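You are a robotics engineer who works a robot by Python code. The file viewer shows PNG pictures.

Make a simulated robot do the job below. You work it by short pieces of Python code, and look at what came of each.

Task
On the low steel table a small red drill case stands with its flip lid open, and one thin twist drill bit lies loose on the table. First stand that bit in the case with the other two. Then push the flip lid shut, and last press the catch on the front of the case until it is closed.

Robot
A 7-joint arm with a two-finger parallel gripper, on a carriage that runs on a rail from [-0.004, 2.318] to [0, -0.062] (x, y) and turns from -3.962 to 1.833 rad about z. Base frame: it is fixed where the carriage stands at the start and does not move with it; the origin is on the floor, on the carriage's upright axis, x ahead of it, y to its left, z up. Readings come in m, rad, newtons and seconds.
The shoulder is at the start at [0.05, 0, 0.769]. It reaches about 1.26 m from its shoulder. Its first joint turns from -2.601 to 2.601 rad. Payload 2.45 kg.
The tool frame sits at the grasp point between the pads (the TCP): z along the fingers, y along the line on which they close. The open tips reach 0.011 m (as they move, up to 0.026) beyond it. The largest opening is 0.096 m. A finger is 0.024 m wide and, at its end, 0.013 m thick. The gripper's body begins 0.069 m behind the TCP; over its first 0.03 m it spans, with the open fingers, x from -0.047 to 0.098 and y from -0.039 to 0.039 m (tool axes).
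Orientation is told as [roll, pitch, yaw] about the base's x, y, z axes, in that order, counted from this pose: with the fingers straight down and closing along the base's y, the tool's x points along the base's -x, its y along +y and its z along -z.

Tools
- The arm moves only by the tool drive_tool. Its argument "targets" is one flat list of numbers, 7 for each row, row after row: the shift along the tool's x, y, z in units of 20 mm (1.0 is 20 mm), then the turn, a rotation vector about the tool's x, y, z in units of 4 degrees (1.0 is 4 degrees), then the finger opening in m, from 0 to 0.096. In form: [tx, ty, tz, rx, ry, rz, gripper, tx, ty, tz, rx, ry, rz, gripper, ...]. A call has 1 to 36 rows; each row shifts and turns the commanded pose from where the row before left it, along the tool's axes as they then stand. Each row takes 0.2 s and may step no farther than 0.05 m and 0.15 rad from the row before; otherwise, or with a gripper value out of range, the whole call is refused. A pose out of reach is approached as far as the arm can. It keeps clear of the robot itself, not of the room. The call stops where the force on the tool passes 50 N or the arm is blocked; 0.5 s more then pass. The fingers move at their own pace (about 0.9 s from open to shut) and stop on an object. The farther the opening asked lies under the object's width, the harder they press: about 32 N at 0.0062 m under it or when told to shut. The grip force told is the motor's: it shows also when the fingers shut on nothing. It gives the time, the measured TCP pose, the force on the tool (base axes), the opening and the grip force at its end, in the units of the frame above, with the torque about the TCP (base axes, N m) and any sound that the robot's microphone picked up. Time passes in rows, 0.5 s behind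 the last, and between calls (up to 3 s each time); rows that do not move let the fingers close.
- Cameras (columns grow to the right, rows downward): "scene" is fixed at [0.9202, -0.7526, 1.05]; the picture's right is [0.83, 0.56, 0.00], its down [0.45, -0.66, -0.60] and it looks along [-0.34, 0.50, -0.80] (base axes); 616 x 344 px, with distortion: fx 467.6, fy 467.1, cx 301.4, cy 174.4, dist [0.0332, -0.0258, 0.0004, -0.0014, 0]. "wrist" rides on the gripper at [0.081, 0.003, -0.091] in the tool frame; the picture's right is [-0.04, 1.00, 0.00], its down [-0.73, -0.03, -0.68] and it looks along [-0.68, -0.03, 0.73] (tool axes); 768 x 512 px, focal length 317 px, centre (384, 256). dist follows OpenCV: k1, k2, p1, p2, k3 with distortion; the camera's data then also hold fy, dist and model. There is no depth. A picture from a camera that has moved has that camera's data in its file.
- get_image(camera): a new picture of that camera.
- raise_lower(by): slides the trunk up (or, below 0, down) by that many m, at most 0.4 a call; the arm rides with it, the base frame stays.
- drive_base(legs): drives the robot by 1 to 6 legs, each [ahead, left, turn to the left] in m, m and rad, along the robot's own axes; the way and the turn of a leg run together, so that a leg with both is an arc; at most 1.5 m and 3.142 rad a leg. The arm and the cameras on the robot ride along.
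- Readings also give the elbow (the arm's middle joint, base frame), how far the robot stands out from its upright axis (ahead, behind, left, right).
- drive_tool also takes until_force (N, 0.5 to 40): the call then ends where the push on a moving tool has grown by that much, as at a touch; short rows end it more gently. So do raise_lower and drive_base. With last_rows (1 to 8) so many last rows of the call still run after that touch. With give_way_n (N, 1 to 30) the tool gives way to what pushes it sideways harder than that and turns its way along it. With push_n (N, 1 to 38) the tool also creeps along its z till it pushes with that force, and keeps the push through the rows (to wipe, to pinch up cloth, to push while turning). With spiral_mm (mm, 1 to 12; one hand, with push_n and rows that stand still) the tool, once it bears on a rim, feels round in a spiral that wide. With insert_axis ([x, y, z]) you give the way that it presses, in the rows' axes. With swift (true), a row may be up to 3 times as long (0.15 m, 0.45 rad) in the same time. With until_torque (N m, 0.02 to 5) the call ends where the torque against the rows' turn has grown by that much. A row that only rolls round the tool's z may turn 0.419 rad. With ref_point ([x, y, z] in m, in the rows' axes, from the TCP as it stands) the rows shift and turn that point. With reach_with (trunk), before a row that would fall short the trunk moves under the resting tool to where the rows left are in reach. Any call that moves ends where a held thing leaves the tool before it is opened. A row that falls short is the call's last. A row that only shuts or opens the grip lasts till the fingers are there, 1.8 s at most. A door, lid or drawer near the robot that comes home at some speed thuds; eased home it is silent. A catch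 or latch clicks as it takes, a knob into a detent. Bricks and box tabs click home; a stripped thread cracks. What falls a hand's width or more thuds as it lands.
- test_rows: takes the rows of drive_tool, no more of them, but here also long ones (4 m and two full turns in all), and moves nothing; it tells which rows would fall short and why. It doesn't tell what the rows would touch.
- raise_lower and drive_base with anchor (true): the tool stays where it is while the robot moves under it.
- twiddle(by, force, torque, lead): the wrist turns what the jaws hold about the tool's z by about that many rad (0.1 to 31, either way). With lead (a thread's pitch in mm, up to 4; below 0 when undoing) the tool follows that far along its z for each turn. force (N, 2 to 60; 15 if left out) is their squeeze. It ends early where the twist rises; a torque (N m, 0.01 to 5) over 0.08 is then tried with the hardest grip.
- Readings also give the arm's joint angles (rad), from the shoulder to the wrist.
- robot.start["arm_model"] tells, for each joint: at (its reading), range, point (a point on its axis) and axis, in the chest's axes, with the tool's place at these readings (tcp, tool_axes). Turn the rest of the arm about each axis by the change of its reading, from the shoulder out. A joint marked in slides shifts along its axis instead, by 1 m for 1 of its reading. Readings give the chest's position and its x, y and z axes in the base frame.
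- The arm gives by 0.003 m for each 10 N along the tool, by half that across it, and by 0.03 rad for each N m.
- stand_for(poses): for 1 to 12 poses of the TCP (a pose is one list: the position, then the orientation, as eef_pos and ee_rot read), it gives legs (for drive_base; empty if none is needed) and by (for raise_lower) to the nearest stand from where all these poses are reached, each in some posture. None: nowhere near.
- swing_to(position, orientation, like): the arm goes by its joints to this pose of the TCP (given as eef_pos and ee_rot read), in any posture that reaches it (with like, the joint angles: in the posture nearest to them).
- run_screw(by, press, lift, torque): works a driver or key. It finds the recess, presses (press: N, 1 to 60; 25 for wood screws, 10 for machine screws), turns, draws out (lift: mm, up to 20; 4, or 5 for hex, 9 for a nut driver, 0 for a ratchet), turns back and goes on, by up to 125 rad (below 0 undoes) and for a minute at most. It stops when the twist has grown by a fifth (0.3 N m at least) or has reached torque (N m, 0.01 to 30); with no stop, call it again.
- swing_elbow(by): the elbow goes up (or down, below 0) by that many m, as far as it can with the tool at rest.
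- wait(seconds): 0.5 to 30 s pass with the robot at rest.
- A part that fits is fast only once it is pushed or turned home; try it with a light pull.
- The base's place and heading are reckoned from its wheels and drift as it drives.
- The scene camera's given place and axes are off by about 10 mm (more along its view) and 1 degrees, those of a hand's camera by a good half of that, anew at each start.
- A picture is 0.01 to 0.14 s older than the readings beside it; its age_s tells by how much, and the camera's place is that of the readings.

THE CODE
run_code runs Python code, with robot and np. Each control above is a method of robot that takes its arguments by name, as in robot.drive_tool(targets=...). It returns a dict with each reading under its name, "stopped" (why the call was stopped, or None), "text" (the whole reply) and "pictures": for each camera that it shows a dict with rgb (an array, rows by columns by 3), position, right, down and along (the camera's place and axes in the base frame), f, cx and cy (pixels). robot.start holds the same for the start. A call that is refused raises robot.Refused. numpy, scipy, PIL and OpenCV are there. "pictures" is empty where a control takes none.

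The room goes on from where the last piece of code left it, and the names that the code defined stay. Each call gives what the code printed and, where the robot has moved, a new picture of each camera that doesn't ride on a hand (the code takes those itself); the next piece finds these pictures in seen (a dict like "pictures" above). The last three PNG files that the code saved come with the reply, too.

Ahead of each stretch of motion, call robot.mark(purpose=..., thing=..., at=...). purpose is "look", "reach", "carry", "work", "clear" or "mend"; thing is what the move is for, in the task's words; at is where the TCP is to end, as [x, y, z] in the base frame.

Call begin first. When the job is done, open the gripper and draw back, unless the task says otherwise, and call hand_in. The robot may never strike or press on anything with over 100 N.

Request:
begin()

```text
The code runs in /workdir/runs/start0.
clock: 0.0
eef_pos: [0.4261, -0.4091, 0.6106]
ee_rot: [-0.001, 0.0, -0.001]
ft_force: [0.9, -0.5, 0.1]
torque: [0.01, 0.01, 0.0]
opening: 0.0959
gripper_force: 0.1
joint angles: [0.827, 1.677, 0.049, 0.049, 0.0, -1.677, -0.827]
elbow: [0.3584, -0.3358, 0.816]
trunk travel left (down, up): [-0.274, 0.436]
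robot x, y, heading: [0.002, -0.0, 0.003]
stands out: [0.479, 0.219, 2.528, 0.479]
chest position: [0.001, -0.001, 0.7689]
chest axes: [[1.0, 0.0, 0.0], [0.0, 1.0, 0.0], [0.0, 0.0, 1.0]]
at 0 s; pictures: scene
```

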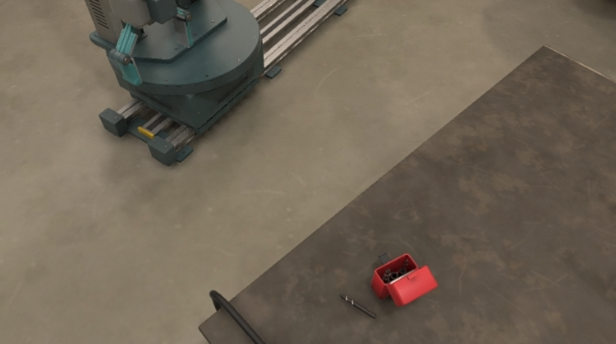

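```python
from PIL import Image
import cv2, os
print(robot.start.keys())
for k,v in robot.start.items():
    if k!='pictures': print(k, v)
def save(p,name,crop=None,s=1):
    im=Image.fromarray(np.asarray(p['rgb']).astype(np.uint8))
    if crop: im=im.crop(crop)
    if s!=1: im=im.resize((int(im.width*s),int(im.height*s)),Image.BICUBIC)
    im.save(name)
sc=robot.get_image(camera='scene')
print(sc.keys())
sc0=sc['pictures']['scene']
w0=robot.get_image(camera='wrist')['pictures']['wrist']
for p in (sc0,w0): print({k:v for k,v in p.items() if k!='rgb'})
save(sc0,'sc.png',(320,230,460,335),7)
save(w0,'w.png')
```

```text
dict_keys(['stopped', 'text', 'clock', 'eef_pos', 'ee_rot', 'ft_force', 'torque', 'opening', 'gripper_force', 'joint angles', 'elbow', 'trunk travel left (down, up)', 'robot x, y, heading', 'stands out', 'chest position', 'chest axes', 'pictures', 'arm_model'])
stopped None
text clock: 0.0
eef_pos: [0.4261, -0.4091, 0.6106]
ee_rot: [-0.001, 0.0, -0.001]
ft_force: [0.9, -0.5, 0.1]
torque: [0.01, 0.01, 0.0]
opening: 0.0959
gripper_force: 0.1
joint angles: [0.827, 1.677, 0.049, 0.049, 0.0, -1.677, -0.827]
elbow: [0.3584, -0.3358, 0.816]
trunk travel left (down, up): [-0.274, 0.436]
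robot x, y, heading: [0.002, -0.0, 0.003]
stands out: [0.479, 0.219, 2.528, 0.479]
chest position: [0.001, -0.001, 0.7689]
chest axes: [[1.0, 0.0, 0.0], [0.0, 1.0, 0.0], [0.0, 0.0, 1.0]]
clock 0.0
eef_pos [0.4261, -0.4091, 0.6106]
ee_rot [-0.001, 0.0, -0.001]
ft_force [0.9, -0.5, 0.1]
torque [0.01, 0.01, 0.0]
opening 0.0959
gripper_force 0.1
joint angles [0.827, 1.677, 0.049, 0.049, 0.0, -1.677, -0.827]
elbow [0.3584, -0.3358, 0.816]
trunk travel left (down, up) [-0.274, 0.436]
robot x, y, heading [0.002, -0.0, 0.003]
stands out [0.479, 0.219, 2.528, 0.479]
chest position [0.001, -0.001, 0.7689]
chest axes [[1.0, 0.0, 0.0], [0.0, 1.0, 0.0], [0.0, 0.0, 1.0]]
arm_model {'at': [0.82711, 1.67674, 0.04957, 0.04957, -0.00017, -1.67674, -0.82729], 'range': [[-2.56563, 2.56563], [0.66323, 2.40855], [0.0, 0.29671], [0.0, 0.29671], [-2.86234, 2.86234], [-2.00713, 2.00713], [-3.00197, 3.00197]], 'point': [[0.05, 0.0, -0.13], [0.05, 0.0, 0.0], [0.3123, -0.2852, 0.0412], [0.3592, -0.3361, 0.0485], [0.3592, -0.3361, 0.0485], [0.4265, -0.4093, 0.0591], [0.4265, -0.4093, -0.0059]], 'axis': [[0.0, 0.0, -1.0], [-0.736, -0.677, 0.0], [0.6732, -0.7319, 0.1057], [0.6732, -0.7319, 0.1057], [0.6732, -0.7319, 0.1057], [-0.736, -0.677, 0.0001], [-0.0001, 0.0, -1.0]], 'slides': [False, False, True, True, False, False, False], 'tcp': [0.4264, -0.4093, -0.1575], 'tool_axes': [[-1.0, 0.0, 0.0001], [0.0, 1.0, 0.0], [-0.0001, 0.0, -1.0]]}
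dict_keys(['stopped', 'text', 'taken', 'pictures'])
{'position': array([ 0.9202, -0.7526,  1.05  ]), 'right': array([0.8266, 0.5628, 0.    ]), 'down': array([ 0.4487, -0.6591, -0.6036]), 'along': array([-0.3397,  0.4989, -0.7973]), 'f': 467.6, 'cx': 301.4, 'cy': 174.4, 'fy': 467.1, 'dist': array([ 0.0332, -0.0258,  0.0004, -0.0014,  0.    ]), 'model': 'radial', 'age_s': 0.051}
{'position': array([ 0.3448, -0.4066,  0.7029]), 'right': array([ 4.060e-02,  9.992e-01, -4.000e-04]), 'down': array([ 0.7329, -0.0295,  0.6797]), 'along': array([ 0.6792, -0.0279, -0.7335]), 'f': 316.8, 'cx': 384.0, 'cy': 256.0, 'age_s': 0.047}
at 0 s; pictures: sc.png, w.png
```

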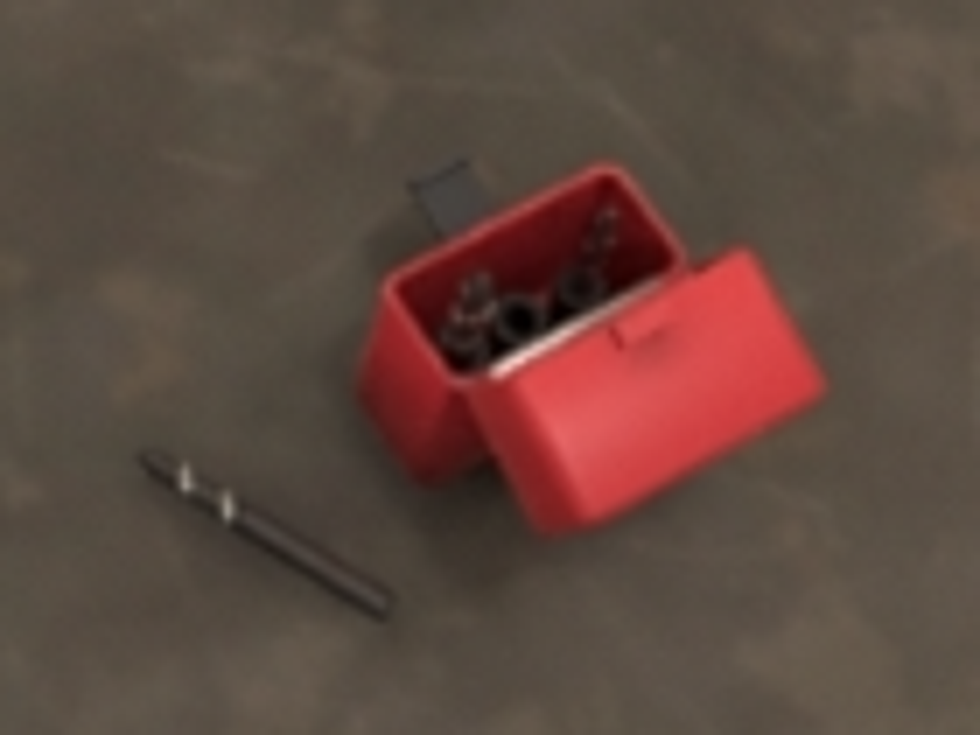

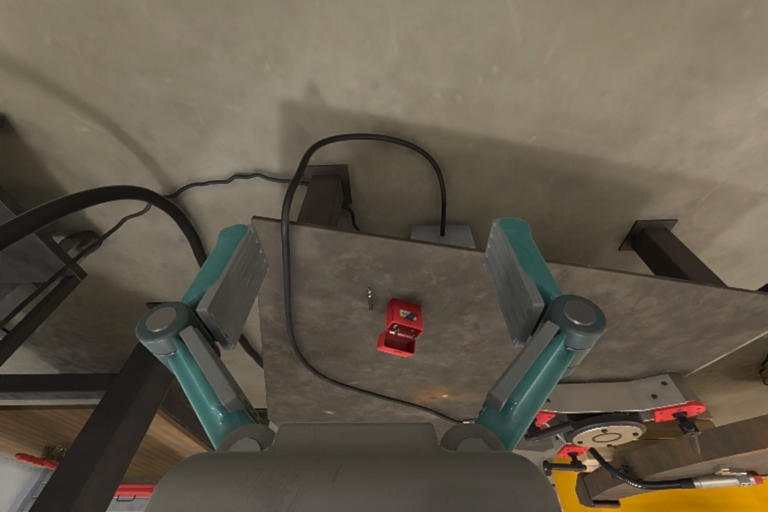

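```python
save(w0,'w.png',(350,270,440,370),10)
save(sc0,'sc_full.png',None,2)
save(w0,'w_full.png',None,2)
```

```text
at 0 s; pictures: w.png, sc_full.png, w_full.png
```

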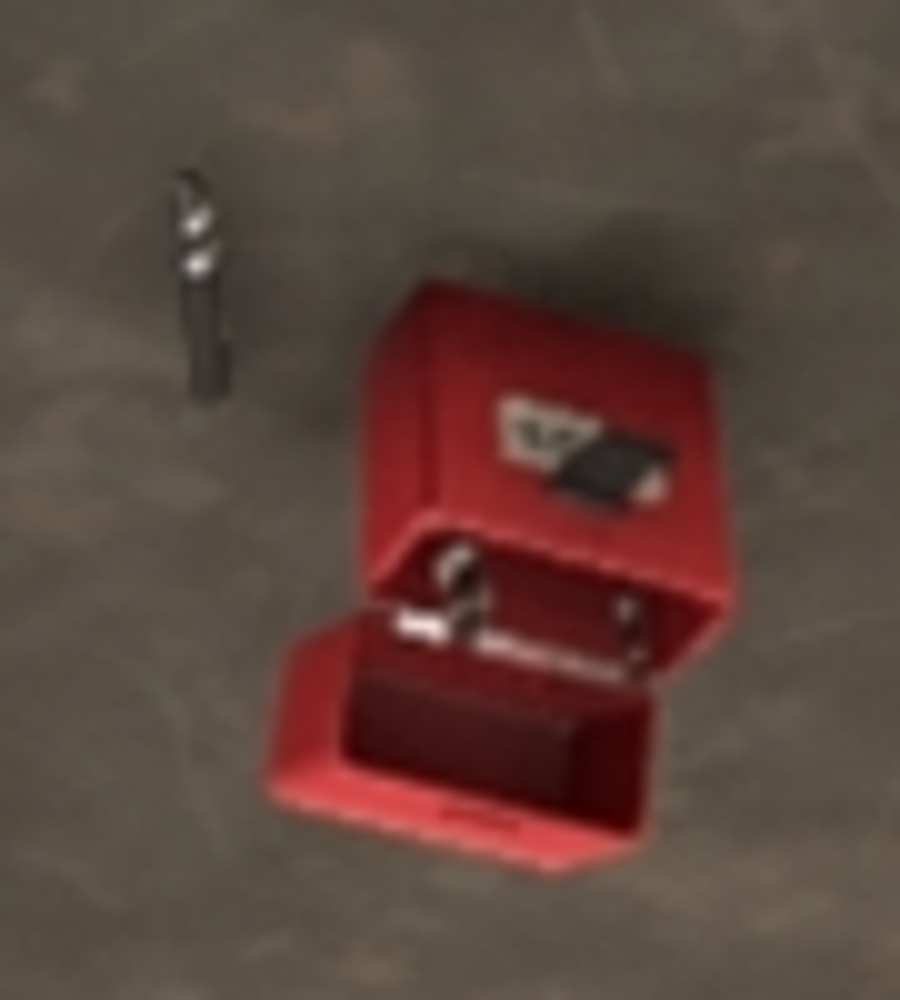

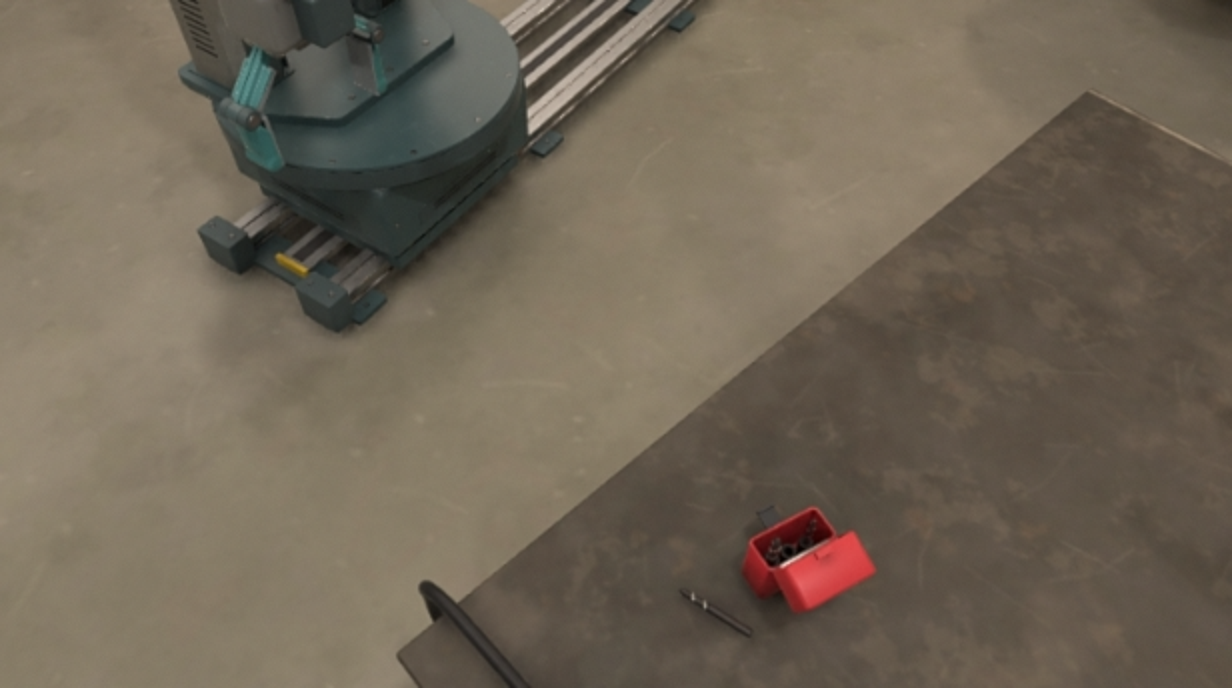

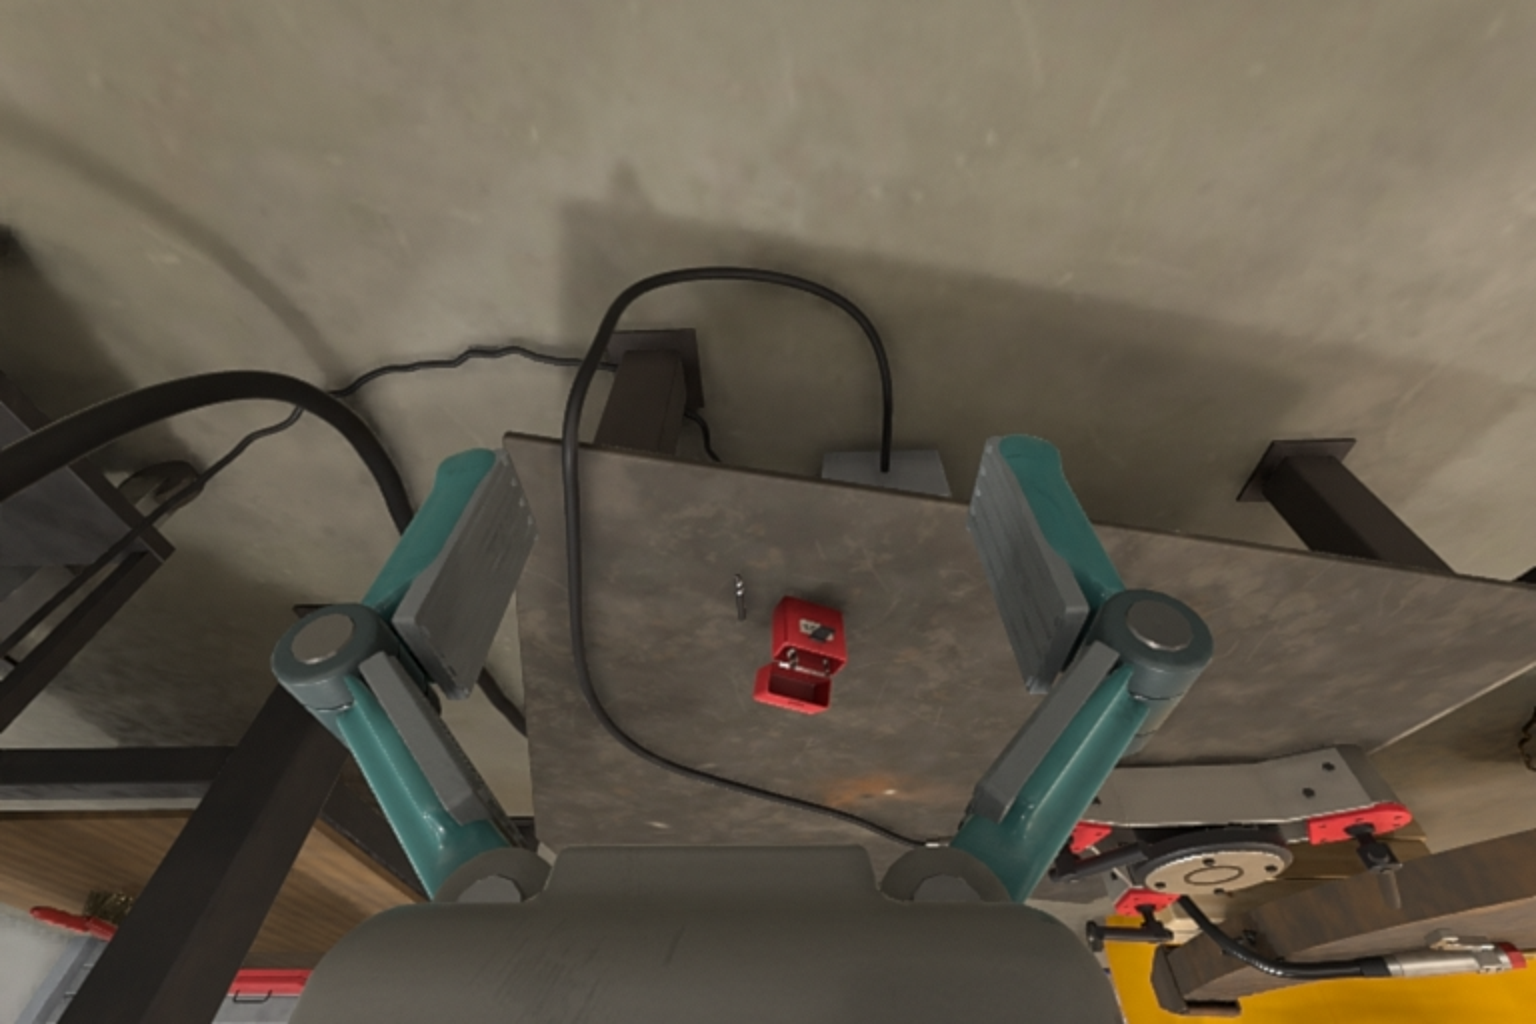

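```python
from scipy.spatial.transform import Rotation as Rot
from scipy.optimize import least_squares
np.set_printoptions(precision=4,suppress=True,linewidth=150)
def ray(p,uv):
    u,v=uv
    if 'dist' in p:
        K=np.array([[p['f'],0,p['cx']],[0,p['fy'],p['cy']],[0,0,1]])
        x,y=cv2.undistortPoints(np.array([[[u,v]]],float),K,np.array(p['dist'])).ravel()
    else:
        x=(u-p['cx'])/p['f']; y=(v-p['cy'])/p['f']
    d=np.array(p['along'])+x*np.array(p['right'])+y*np.array(p['down'])
    return np.array(p['position']),d/np.linalg.norm(d)
def proj(p,X):
    X=np.atleast_2d(X)-p['position']
    c=np.c_[X@p['right'],X@p['down'],X@p['along']]
    if 'dist' in p:
        K=np.array([[p['f'],0,p['cx']],[0,p['fy'],p['cy']],[0,0,1]])
        return cv2.projectPoints(c,np.zeros(3),np.zeros(3),K,np.array(p['dist']))[0].reshape(-1,2)
    return np.c_[p['cx']+p['f']*c[:,0]/c[:,2],p['cy']+p['f']*c[:,1]/c[:,2]]
def tri(obs):
    A=np.zeros((3,3));b=np.zeros(3);rs=[]
    for p,uv in obs:
        o,d=ray(p,uv);M=np.eye(3)-np.outer(d,d);A+=M;b+=M@o;rs.append((o,M))
    X=np.linalg.solve(A,b)
    return X,np.array([np.linalg.norm(M@(X-o)) for o,M in rs])
def onz(p,uv,z):
    o,d=ray(p,uv);return o+d*(z-o[2])/d[2]
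S=lambda x,y:(320+x/7,230+y/7)
W=lambda x,y:(350+x/10,270+y/10)
pts={'tip':(S(140,457),W(187,172)),'shank':(S(388,610),W(210,400)),
'rimFL':(S(385,280),W(430,515)),'rimFR':(S(612,160),W(735,595)),'rimBL':(S(455,385),W(365,590)),'rimBR':(S(690,262),W(665,683)),
'lidFL':(S(505,385),W(340,757)),'lidFR':(S(748,248),W(645,840)),'lidTL':(S(585,525),W(268,792)),'lidTR':(S(828,388),W(560,870)),
'botFL':(S(358,385),W(425,283)),
'corner':((397/2,655/2),(503/2,437/2))}
for k,(a,b) in pts.items():
    print(k,*tri([(sc0,a),(w0,b)]))
```

```text
tip [ 0.798  -0.4557  0.299 ] [0.0014 0.0014]
shank [ 0.8653 -0.4558  0.3015] [0.0014 0.0014]
rimFL [ 0.8313 -0.4105  0.3557] [0.0007 0.0007]
rimFR [ 0.8605 -0.3529  0.3549] [0.0006 0.0006]
rimBL [ 0.8566 -0.4234  0.3545] [0.0008 0.0008]
rimBR [ 0.8873 -0.3662  0.3562] [0.0014 0.0014]
lidFL [ 0.8683 -0.4295  0.3825] [0.0017 0.0017]
lidFR [ 0.8977 -0.3716  0.3842] [0.0012 0.0012]
lidTL [ 0.8963 -0.4443  0.373 ] [0.0012 0.0012]
lidTR [ 0.9261 -0.3871  0.3742] [0.001 0.001]
botFL [ 0.8322 -0.4106  0.2997] [0.001 0.001]
corner [ 0.6351 -0.6298  0.2924] [0.0001 0.0001]
at 0 s; pictures: none, as the robot has not moved
```

```python
R0=np.diag([-1.,1,-1])
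def Rof(e): return Rot.from_euler('xyz',e).as_matrix()@R0
def eof(R): return Rot.from_matrix(R@R0.T).as_euler('xyz')
st={'r':robot.start,'p':np.array(robot.start['eef_pos']),'R':Rof(robot.start['ee_rot']),'g':0.096}
def rows_of(poses,p=None,R=None):
    p=st['p'] if p is None else p; R=st['R'] if R is None else R
    rows=[]
    for q,Q,g in poses:
        rows+=list(R.T@(q-p)/0.02)+list(np.degrees(Rot.from_matrix(R.T@Q).as_rotvec())/4)+[g]
        p,R=q,Q
    return [float(x) for x in rows]
def show(r):
    print({k:r[k] for k in ('stopped','clock','eef_pos','ee_rot','ft_force','torque','opening','gripper_force','joint angles','chest position') if k in r})
    ex=[k for k in r if k not in robot.start]
    if ex: print({k:r[k] for k in ex})
def run(poses,**kw):
    r=robot.drive_tool(targets=rows_of(poses),**kw)
    st['r']=r
    if r['stopped'] or kw:
        st['p']=np.array(r['eef_pos']);st['R']=Rof(r['ee_rot'])
    else:
        st['p'],st['R']=poses[-1][0],poses[-1][1]
    st['g']=poses[-1][2]
    show(r);return r
def ease(t): return 0.5-0.5*np.cos(np.pi*t)
def line(p1,R1=None,g=None,n=None,via=None):
    p0,Ra,g0=st['p'],st['R'],st['g']
    p1=np.array(p1,float);R1=Ra if R1 is None else R1;g=g0 if g is None else g
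    rv=Rot.from_matrix(Ra.T@R1).as_rotvec()
    if n is None: n=int(max(3,np.ceil(np.linalg.norm(p1-p0)/0.022),np.ceil(np.linalg.norm(rv)/0.08)))
    out=[]
    for i in range(1,n+1):
        s=ease(i/n)
        q=p0+(p1-p0)*s if via is None else (1-s)**2*p0+2*s*(1-s)*np.array(via)+s*s*p1
        out.append((q,Ra@Rot.from_rotvec(rv*s).as_matrix(),g))
    return out
views=[dict(pic=w0,p=np.array(robot.start['eef_pos']),R=Rof(robot.start['ee_rot']),g=0.0959)]
def snap(n=4):
    ps=[robot.get_image(camera='wrist')['pictures']['wrist'] for _ in range(n)]
    p=dict(ps[-1]);p['rgb']=np.mean([np.asarray(q['rgb'],float) for q in ps],0).round().astype(np.uint8)
    r=st['r'];views.append(dict(pic=p,p=np.array(r['eef_pos']),R=Rof(r['ee_rot']),g=r['opening']))
    return p
robot.mark(purpose='reach',thing='loose drill bit',at=[0.802,-0.456,0.324])
r=run(line([0.755,-0.448,0.51],R0,via=[0.65,-0.44,0.60]))
print(r['text'])
w1=snap()
save(w1,'w_full.png',None,2)
c=proj(w1,[0.86,-0.41,0.34])[0];print(c)
save(w1,'w.png',(int(c[0])-70,int(c[1])-70,int(c[0])+70,int(c[1])+70),8)
```

```text
{'stopped': None, 'clock': 3.6, 'eef_pos': [0.7555, -0.447, 0.5093], 'ee_rot': [-0.001, 0.0, -0.001], 'ft_force': [0.0, 0.1, -0.5], 'torque': [-0.01, -0.01, -0.02], 'opening': 0.0959, 'gripper_force': 0.1, 'joint angles': [0.564, 1.52, 0.188, 0.188, 0.0, -1.52, -0.564], 'chest position': [0.001, -0.001, 0.7689]}
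{"joints allow a turn about the tool's z of": [3.491, -2.443]}
clock: 3.6
eef_pos: [0.7555, -0.447, 0.5093]
ee_rot: [-0.001, 0.0, -0.001]
ft_force: [0.0, 0.1, -0.5]
torque: [-0.01, -0.01, -0.02]
opening: 0.0959
gripper_force: 0.1
joint angles: [0.564, 1.52, 0.188, 0.188, 0.0, -1.52, -0.564]
elbow: [0.67, -0.3939, 0.7323]
joints allow a turn about the tool's z of: [3.491, -2.443]
trunk travel left (down, up): [-0.274, 0.436]
robot x, y, heading: [0.002, -0.0, 0.003]
stands out: [0.806, 0.219, 2.528, 0.516]
chest position: [0.001, -0.001, 0.7689]
chest axes: [[1.0, 0.0, 0.0], [0.0, 1.0, 0.0], [0.0, 0.0, 1.0]]
[424.1305 213.1934]
at 4 s; pictures: scene, w_full.png, w.png
```

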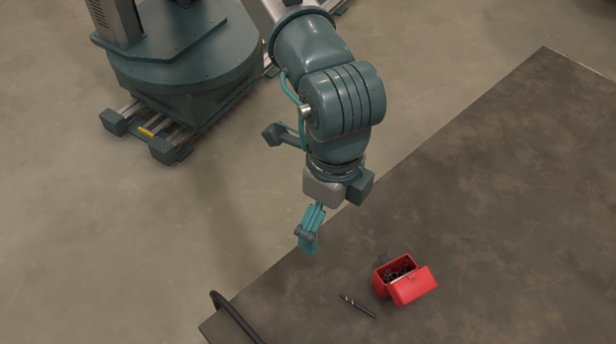

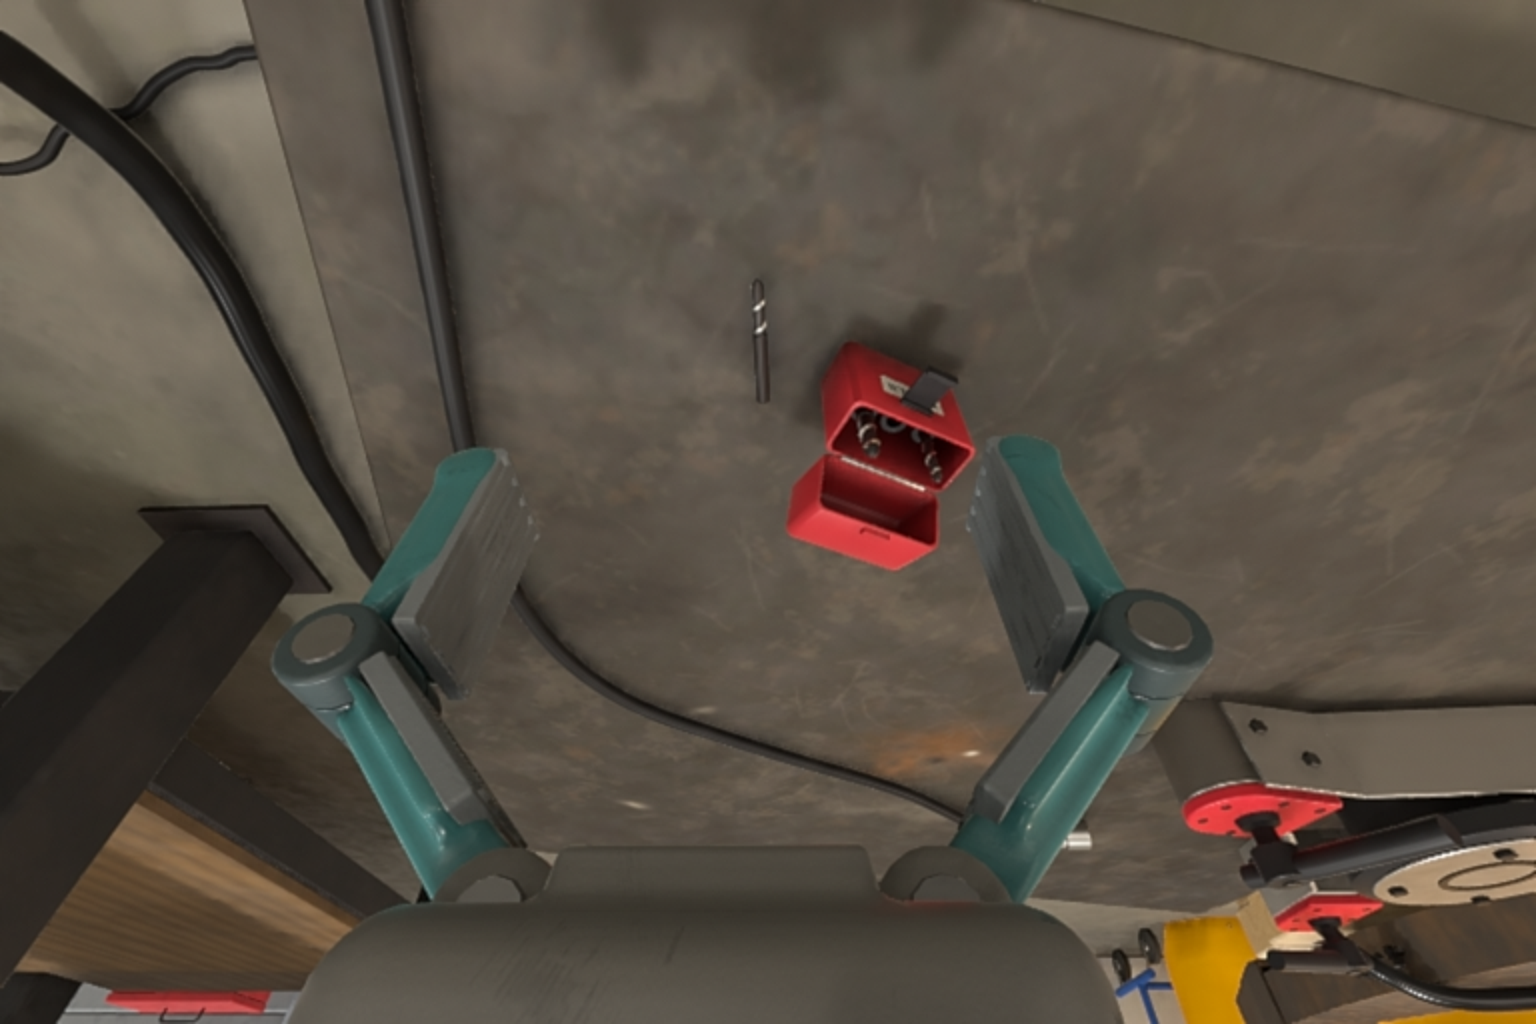

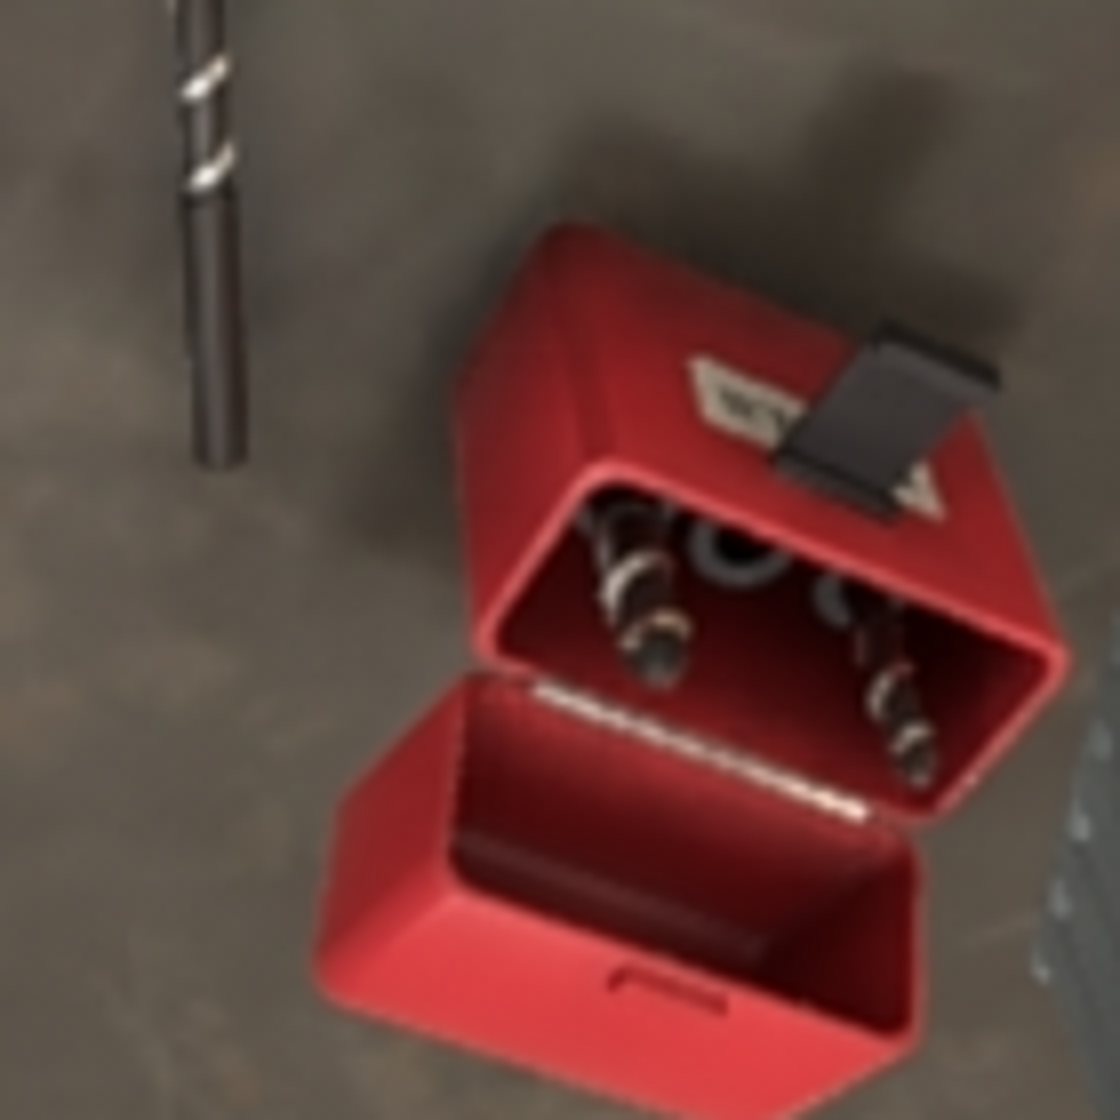

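```python
def snap_scene(n=8):
    ps=[robot.get_image(camera='scene')['pictures']['scene'] for _ in range(n)]
    p=dict(ps[-1]);a=np.array([np.asarray(q['rgb'],float) for q in ps]);p['rgb']=a.mean(0).round().astype(np.uint8)
    return p
sc1=snap_scene()
print(tri([(w0,W(187,172)),(w1,(757/2,279/2))]),tri([(w0,W(210,400)),(w1,(763/2,402/2))]))
r=run(line([0.794,-0.455,0.445],R0,via=[0.785,-0.453,0.485],n=5))
w2=snap()
save(w2,'w_full.png',None,2)
c=proj(w2,[0.86,-0.41,0.34])[0];print(c)
save(w2,'w.png',(int(c[0])-80,int(c[1])-80,int(c[0])+100,int(c[1])+100),6)
save(sc1,'sc.png',(360,240,450,315),12)
```

```text
(array([ 0.801 , -0.4539,  0.2973]), array([0.0008, 0.0008])) (array([ 0.8707, -0.4542,  0.2982]), array([0.0009, 0.0009]))
{'stopped': None, 'clock': 5.1, 'eef_pos': [0.794, -0.4545, 0.4461], 'ee_rot': [-0.001, 0.0, -0.001], 'ft_force': [0.3, 0.0, 0.0], 'torque': [0.01, 0.01, 0.0], 'opening': 0.0959, 'gripper_force': 0.0, 'joint angles': [0.548, 1.45, 0.209, 0.209, 0.0, -1.45, -0.548], 'chest position': [0.001, -0.001, 0.7689]}
{"joints allow a turn about the tool's z of": [3.491, -2.443]}
[445.6854 221.0983]
at 5 s; pictures: scene, w_full.png, w.png, sc.png
```

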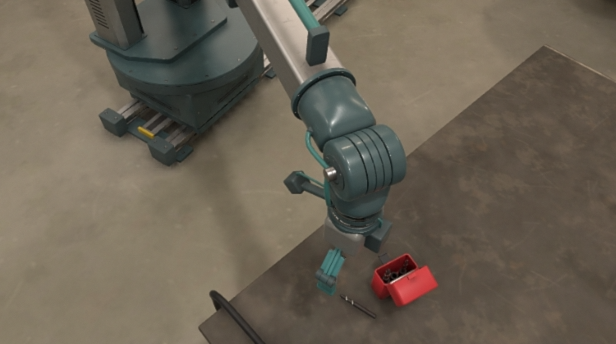

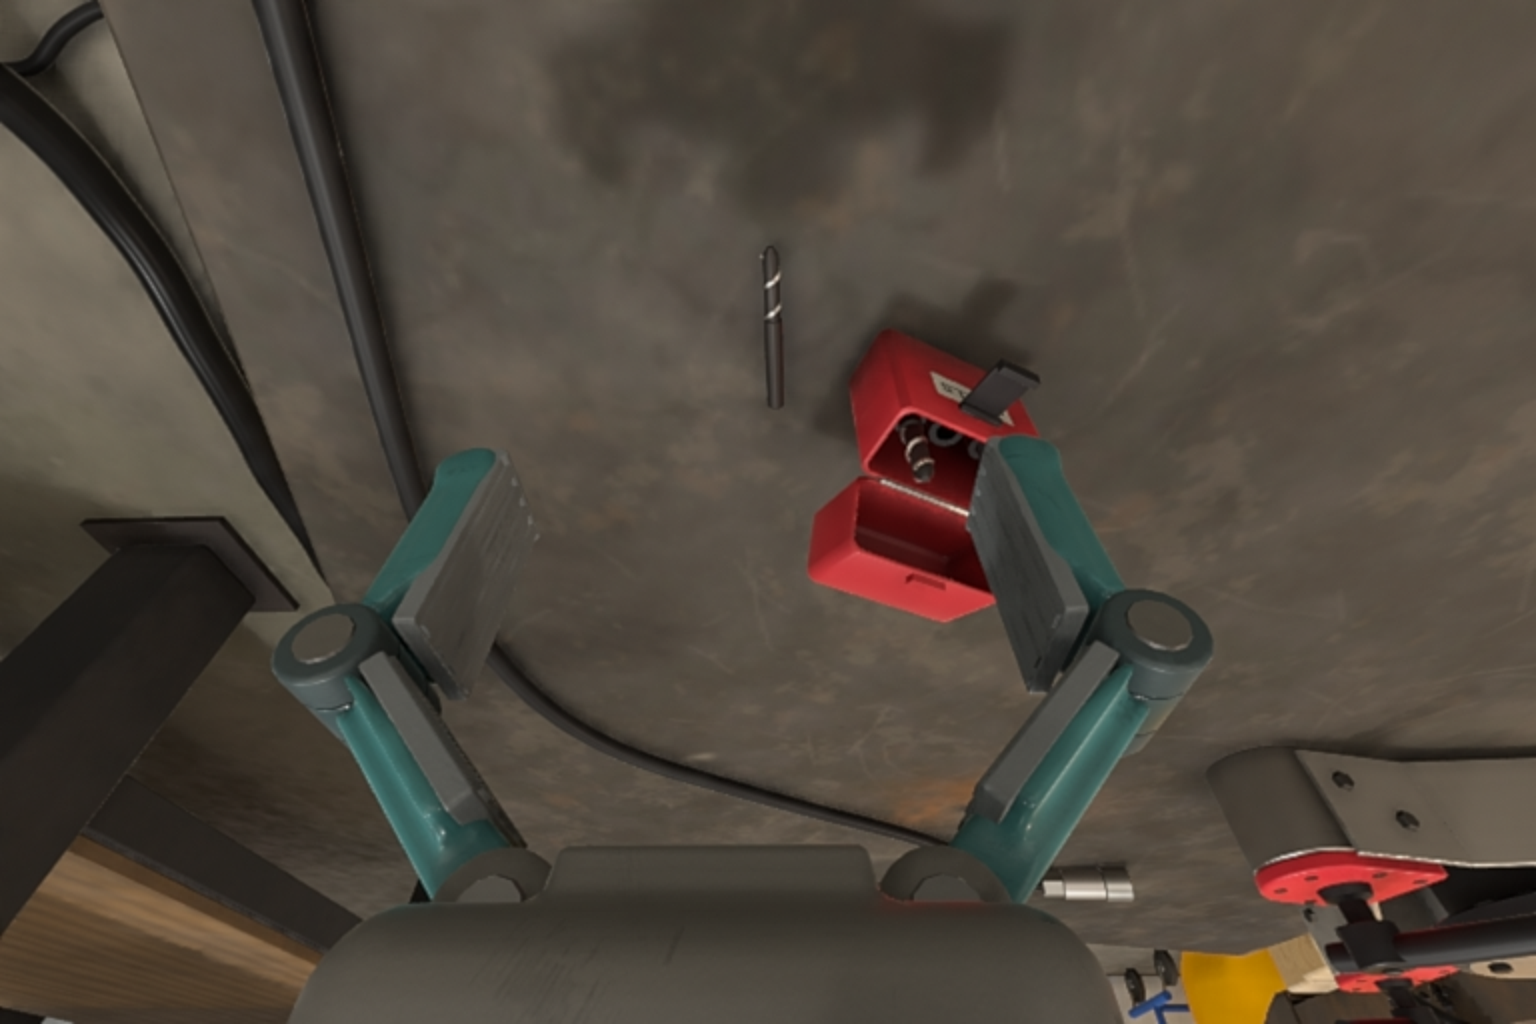

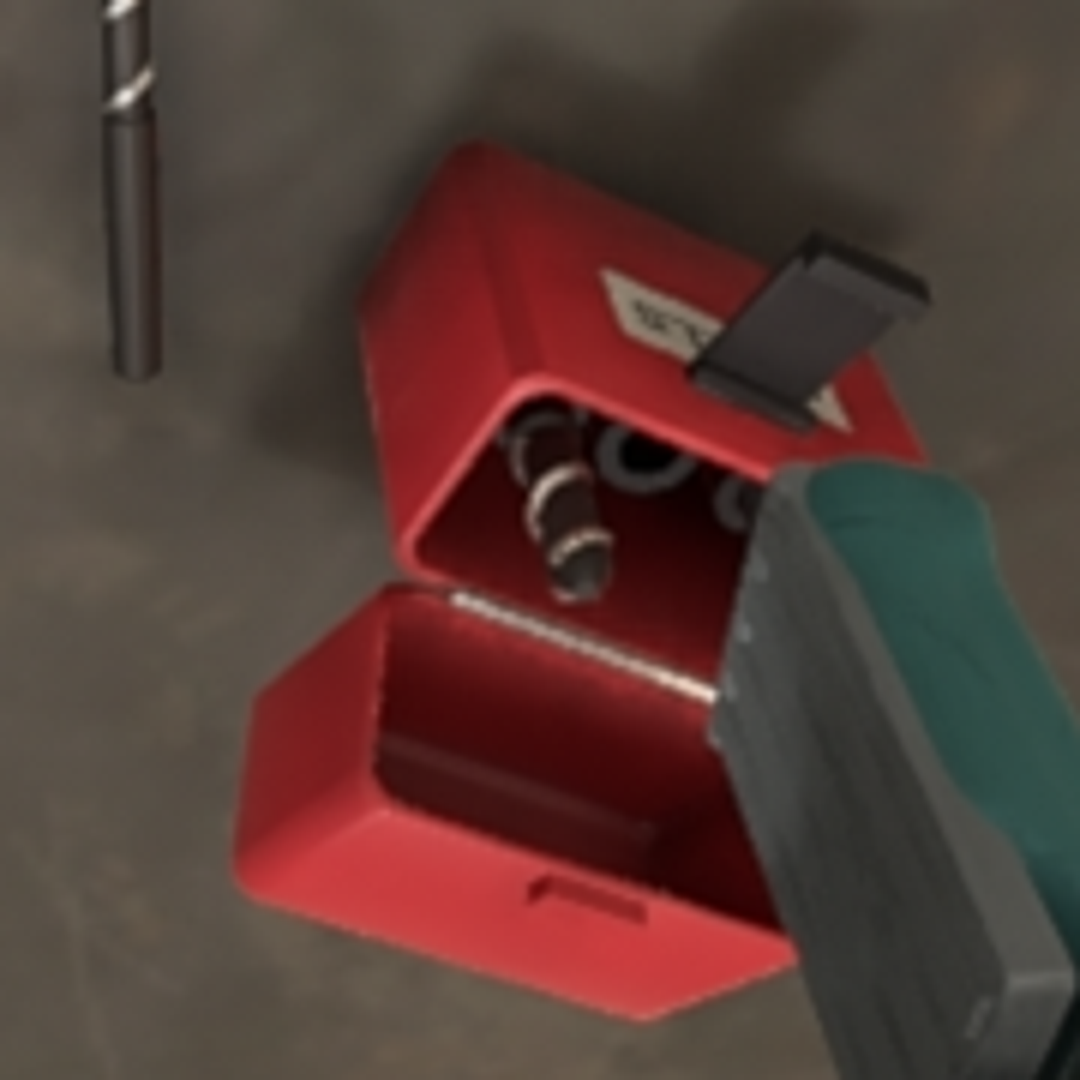

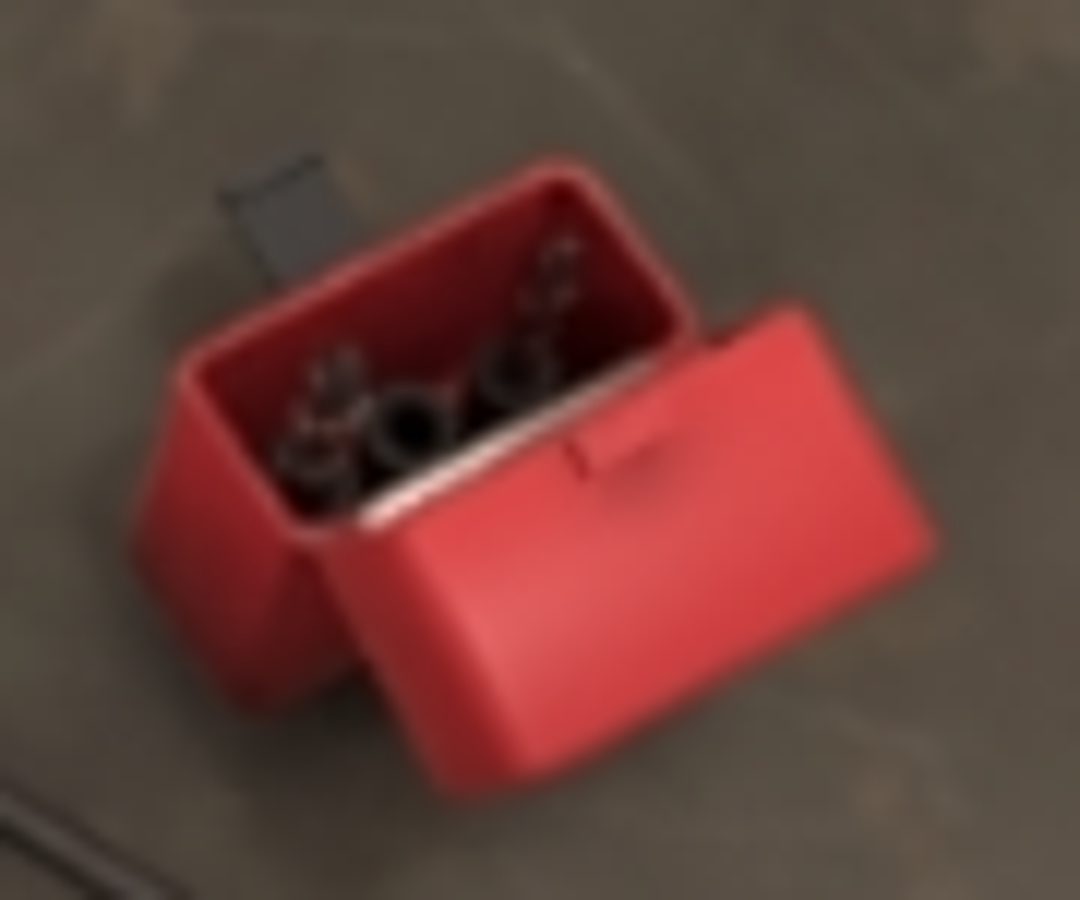

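```python
from scipy import ndimage as ndi
# nominal camera in tool frame
def Cmat(p): return np.c_[p['right'],p['down'],p['along']]
for v in views:
    print(v['R'].T@(v['pic']['position']-v['p']), Rot.from_matrix(v['R'].T@Cmat(v['pic'])).as_rotvec())
def topmap(p,z,x0=0.62,x1=1.15,y0=-0.66,y1=-0.05,res=0.001,mask=None):
    xs=np.arange(x0,x1,res);ys=np.arange(y0,y1,res)
    X,Y=np.meshgrid(xs,ys,indexing='ij');P=np.c_[X.ravel(),Y.ravel(),np.full(X.size,z)]
    uv=proj(p,P).reshape(X.shape+(2,)).astype(np.float32)-0.5
    front=((P-p['position'])@p['along']).reshape(X.shape)>0.02
    uv[~front]=-100
    im=cv2.remap(np.asarray(p['rgb']).astype(np.float32),uv[...,0],uv[...,1],cv2.INTER_CUBIC)
    m=np.ones(p['rgb'].shape[:2],np.float32) if mask is None else mask.astype(np.float32)
    m=cv2.remap(m,uv[...,0],uv[...,1],cv2.INTER_LINEAR)>0.99
    return im,m,xs,ys
ims=[topmap(p,0.296)[0] for p in (w0,w1,w2,sc0)]
big=np.vstack([np.hstack(ims[:2]),np.hstack(ims[2:])])
Image.fromarray(np.clip((big-50)*3.5,0,255).astype(np.uint8)).save('top.png')
W1=lambda x,y:(354+x/8,143+y/8);W2=lambda x,y:(365+x/6,141+y/6);S1=lambda x,y:(360+x/12,240+y/12)
man={'sock':{1:W1(741,545),2:W2(646,452),'s':S1(412,430)},
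'ltip':{0:W(470,630),1:W1(660,665),2:W2(585,580),'s':S1(345,358)},
'rtip':{0:W(637,665),1:W1(920,770),'s':S1(565,245)},
'hingeL':{0:W(397,620),1:W1(535,688),2:W2(452,596),'s':S1(362,520)},
'hingeR':{1:W1(866,810),'s':S1(652,362)},
'hookL':{1:W1(875,345),2:W2(805,262),'s':S1(222,192)},
'hookR':{1:W1(1000,390),2:W2(930,305),'s':S1(320,152)},
'chL':{1:W1(775,462),2:W2(690,375),0:W(545,487)},'chR':{1:W1(890,515),2:W2(810,428),0:W(625,510)},
'labTL':{0:W(503,457),1:W1(712,425),2:W2(625,335)},'labBL':{0:W(500,397),1:W1(690,355),2:W2(600,268)},'labTR':{0:W(665,502),1:W1(942,519),2:W2(850,432)},
'nubL':{1:W1(610,990),2:W2(531,900),'s':S1(577,440)},
'btip':{0:W(187,172),1:(757/2,279/2),2:(770/2,246/2),'s':S(140,457)},
'bend':{0:W(210,400),1:W1(220,465),2:W2(137,377),'s':S(388,610)}}
cam={0:w0,1:w1,2:w2,'s':sc1}
for k,o in man.items(): print(k,*tri([(cam[i],uv) for i,uv in o.items()]))
```

```text
[ 0.0813  0.0023 -0.0923] [-0.5763 -0.5986  1.5281]
[ 0.08    0.004  -0.0923] [-0.5751 -0.5957  1.529 ]
[ 0.0821  0.003  -0.0916] [-0.5752 -0.5987  1.5293]
sock [ 0.8605 -0.3888  0.3345] [0.0025 0.0006 0.0029]
ltip [ 0.8518 -0.4033  0.3691] [0.0014 0.0024 0.0008 0.0021]
rtip [ 0.8682 -0.3715  0.3676] [0.002  0.0037 0.002 ]
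hingeL [ 0.8632 -0.4166  0.3583] [0.0009 0.0026 0.0005 0.0024]
hingeR [ 0.8842 -0.3749  0.3594] [0.0025 0.0025]
hookL [ 0.8237 -0.3796  0.3498] [0.0024 0.0005 0.0029]
hookR [ 0.8315 -0.364   0.3471] [0.0026 0.0013 0.0038]
chL [ 0.8442 -0.3867  0.3418] [0.0016 0.0004 0.0014]
chR [ 0.8521 -0.3713  0.3422] [0.0011 0.0006 0.0015]
labTL [ 0.8416 -0.394   0.3367] [0.0018 0.002  0.0006]
labBL [ 0.8402 -0.3946  0.3232] [0.0013 0.0016 0.0006]
labTR [ 0.8568 -0.3634  0.3369] [0.0011 0.0011 0.0003]
nubL [ 0.8826 -0.4094  0.3919] [0.0015 0.0006 0.0009]
btip [ 0.7988 -0.4546  0.2989] [0.0002 0.0022 0.0003 0.0026]
bend [ 0.8666 -0.4549  0.3021] [0.0007 0.0024 0.0008 0.003 ]
at 5 s; pictures: top.png
```

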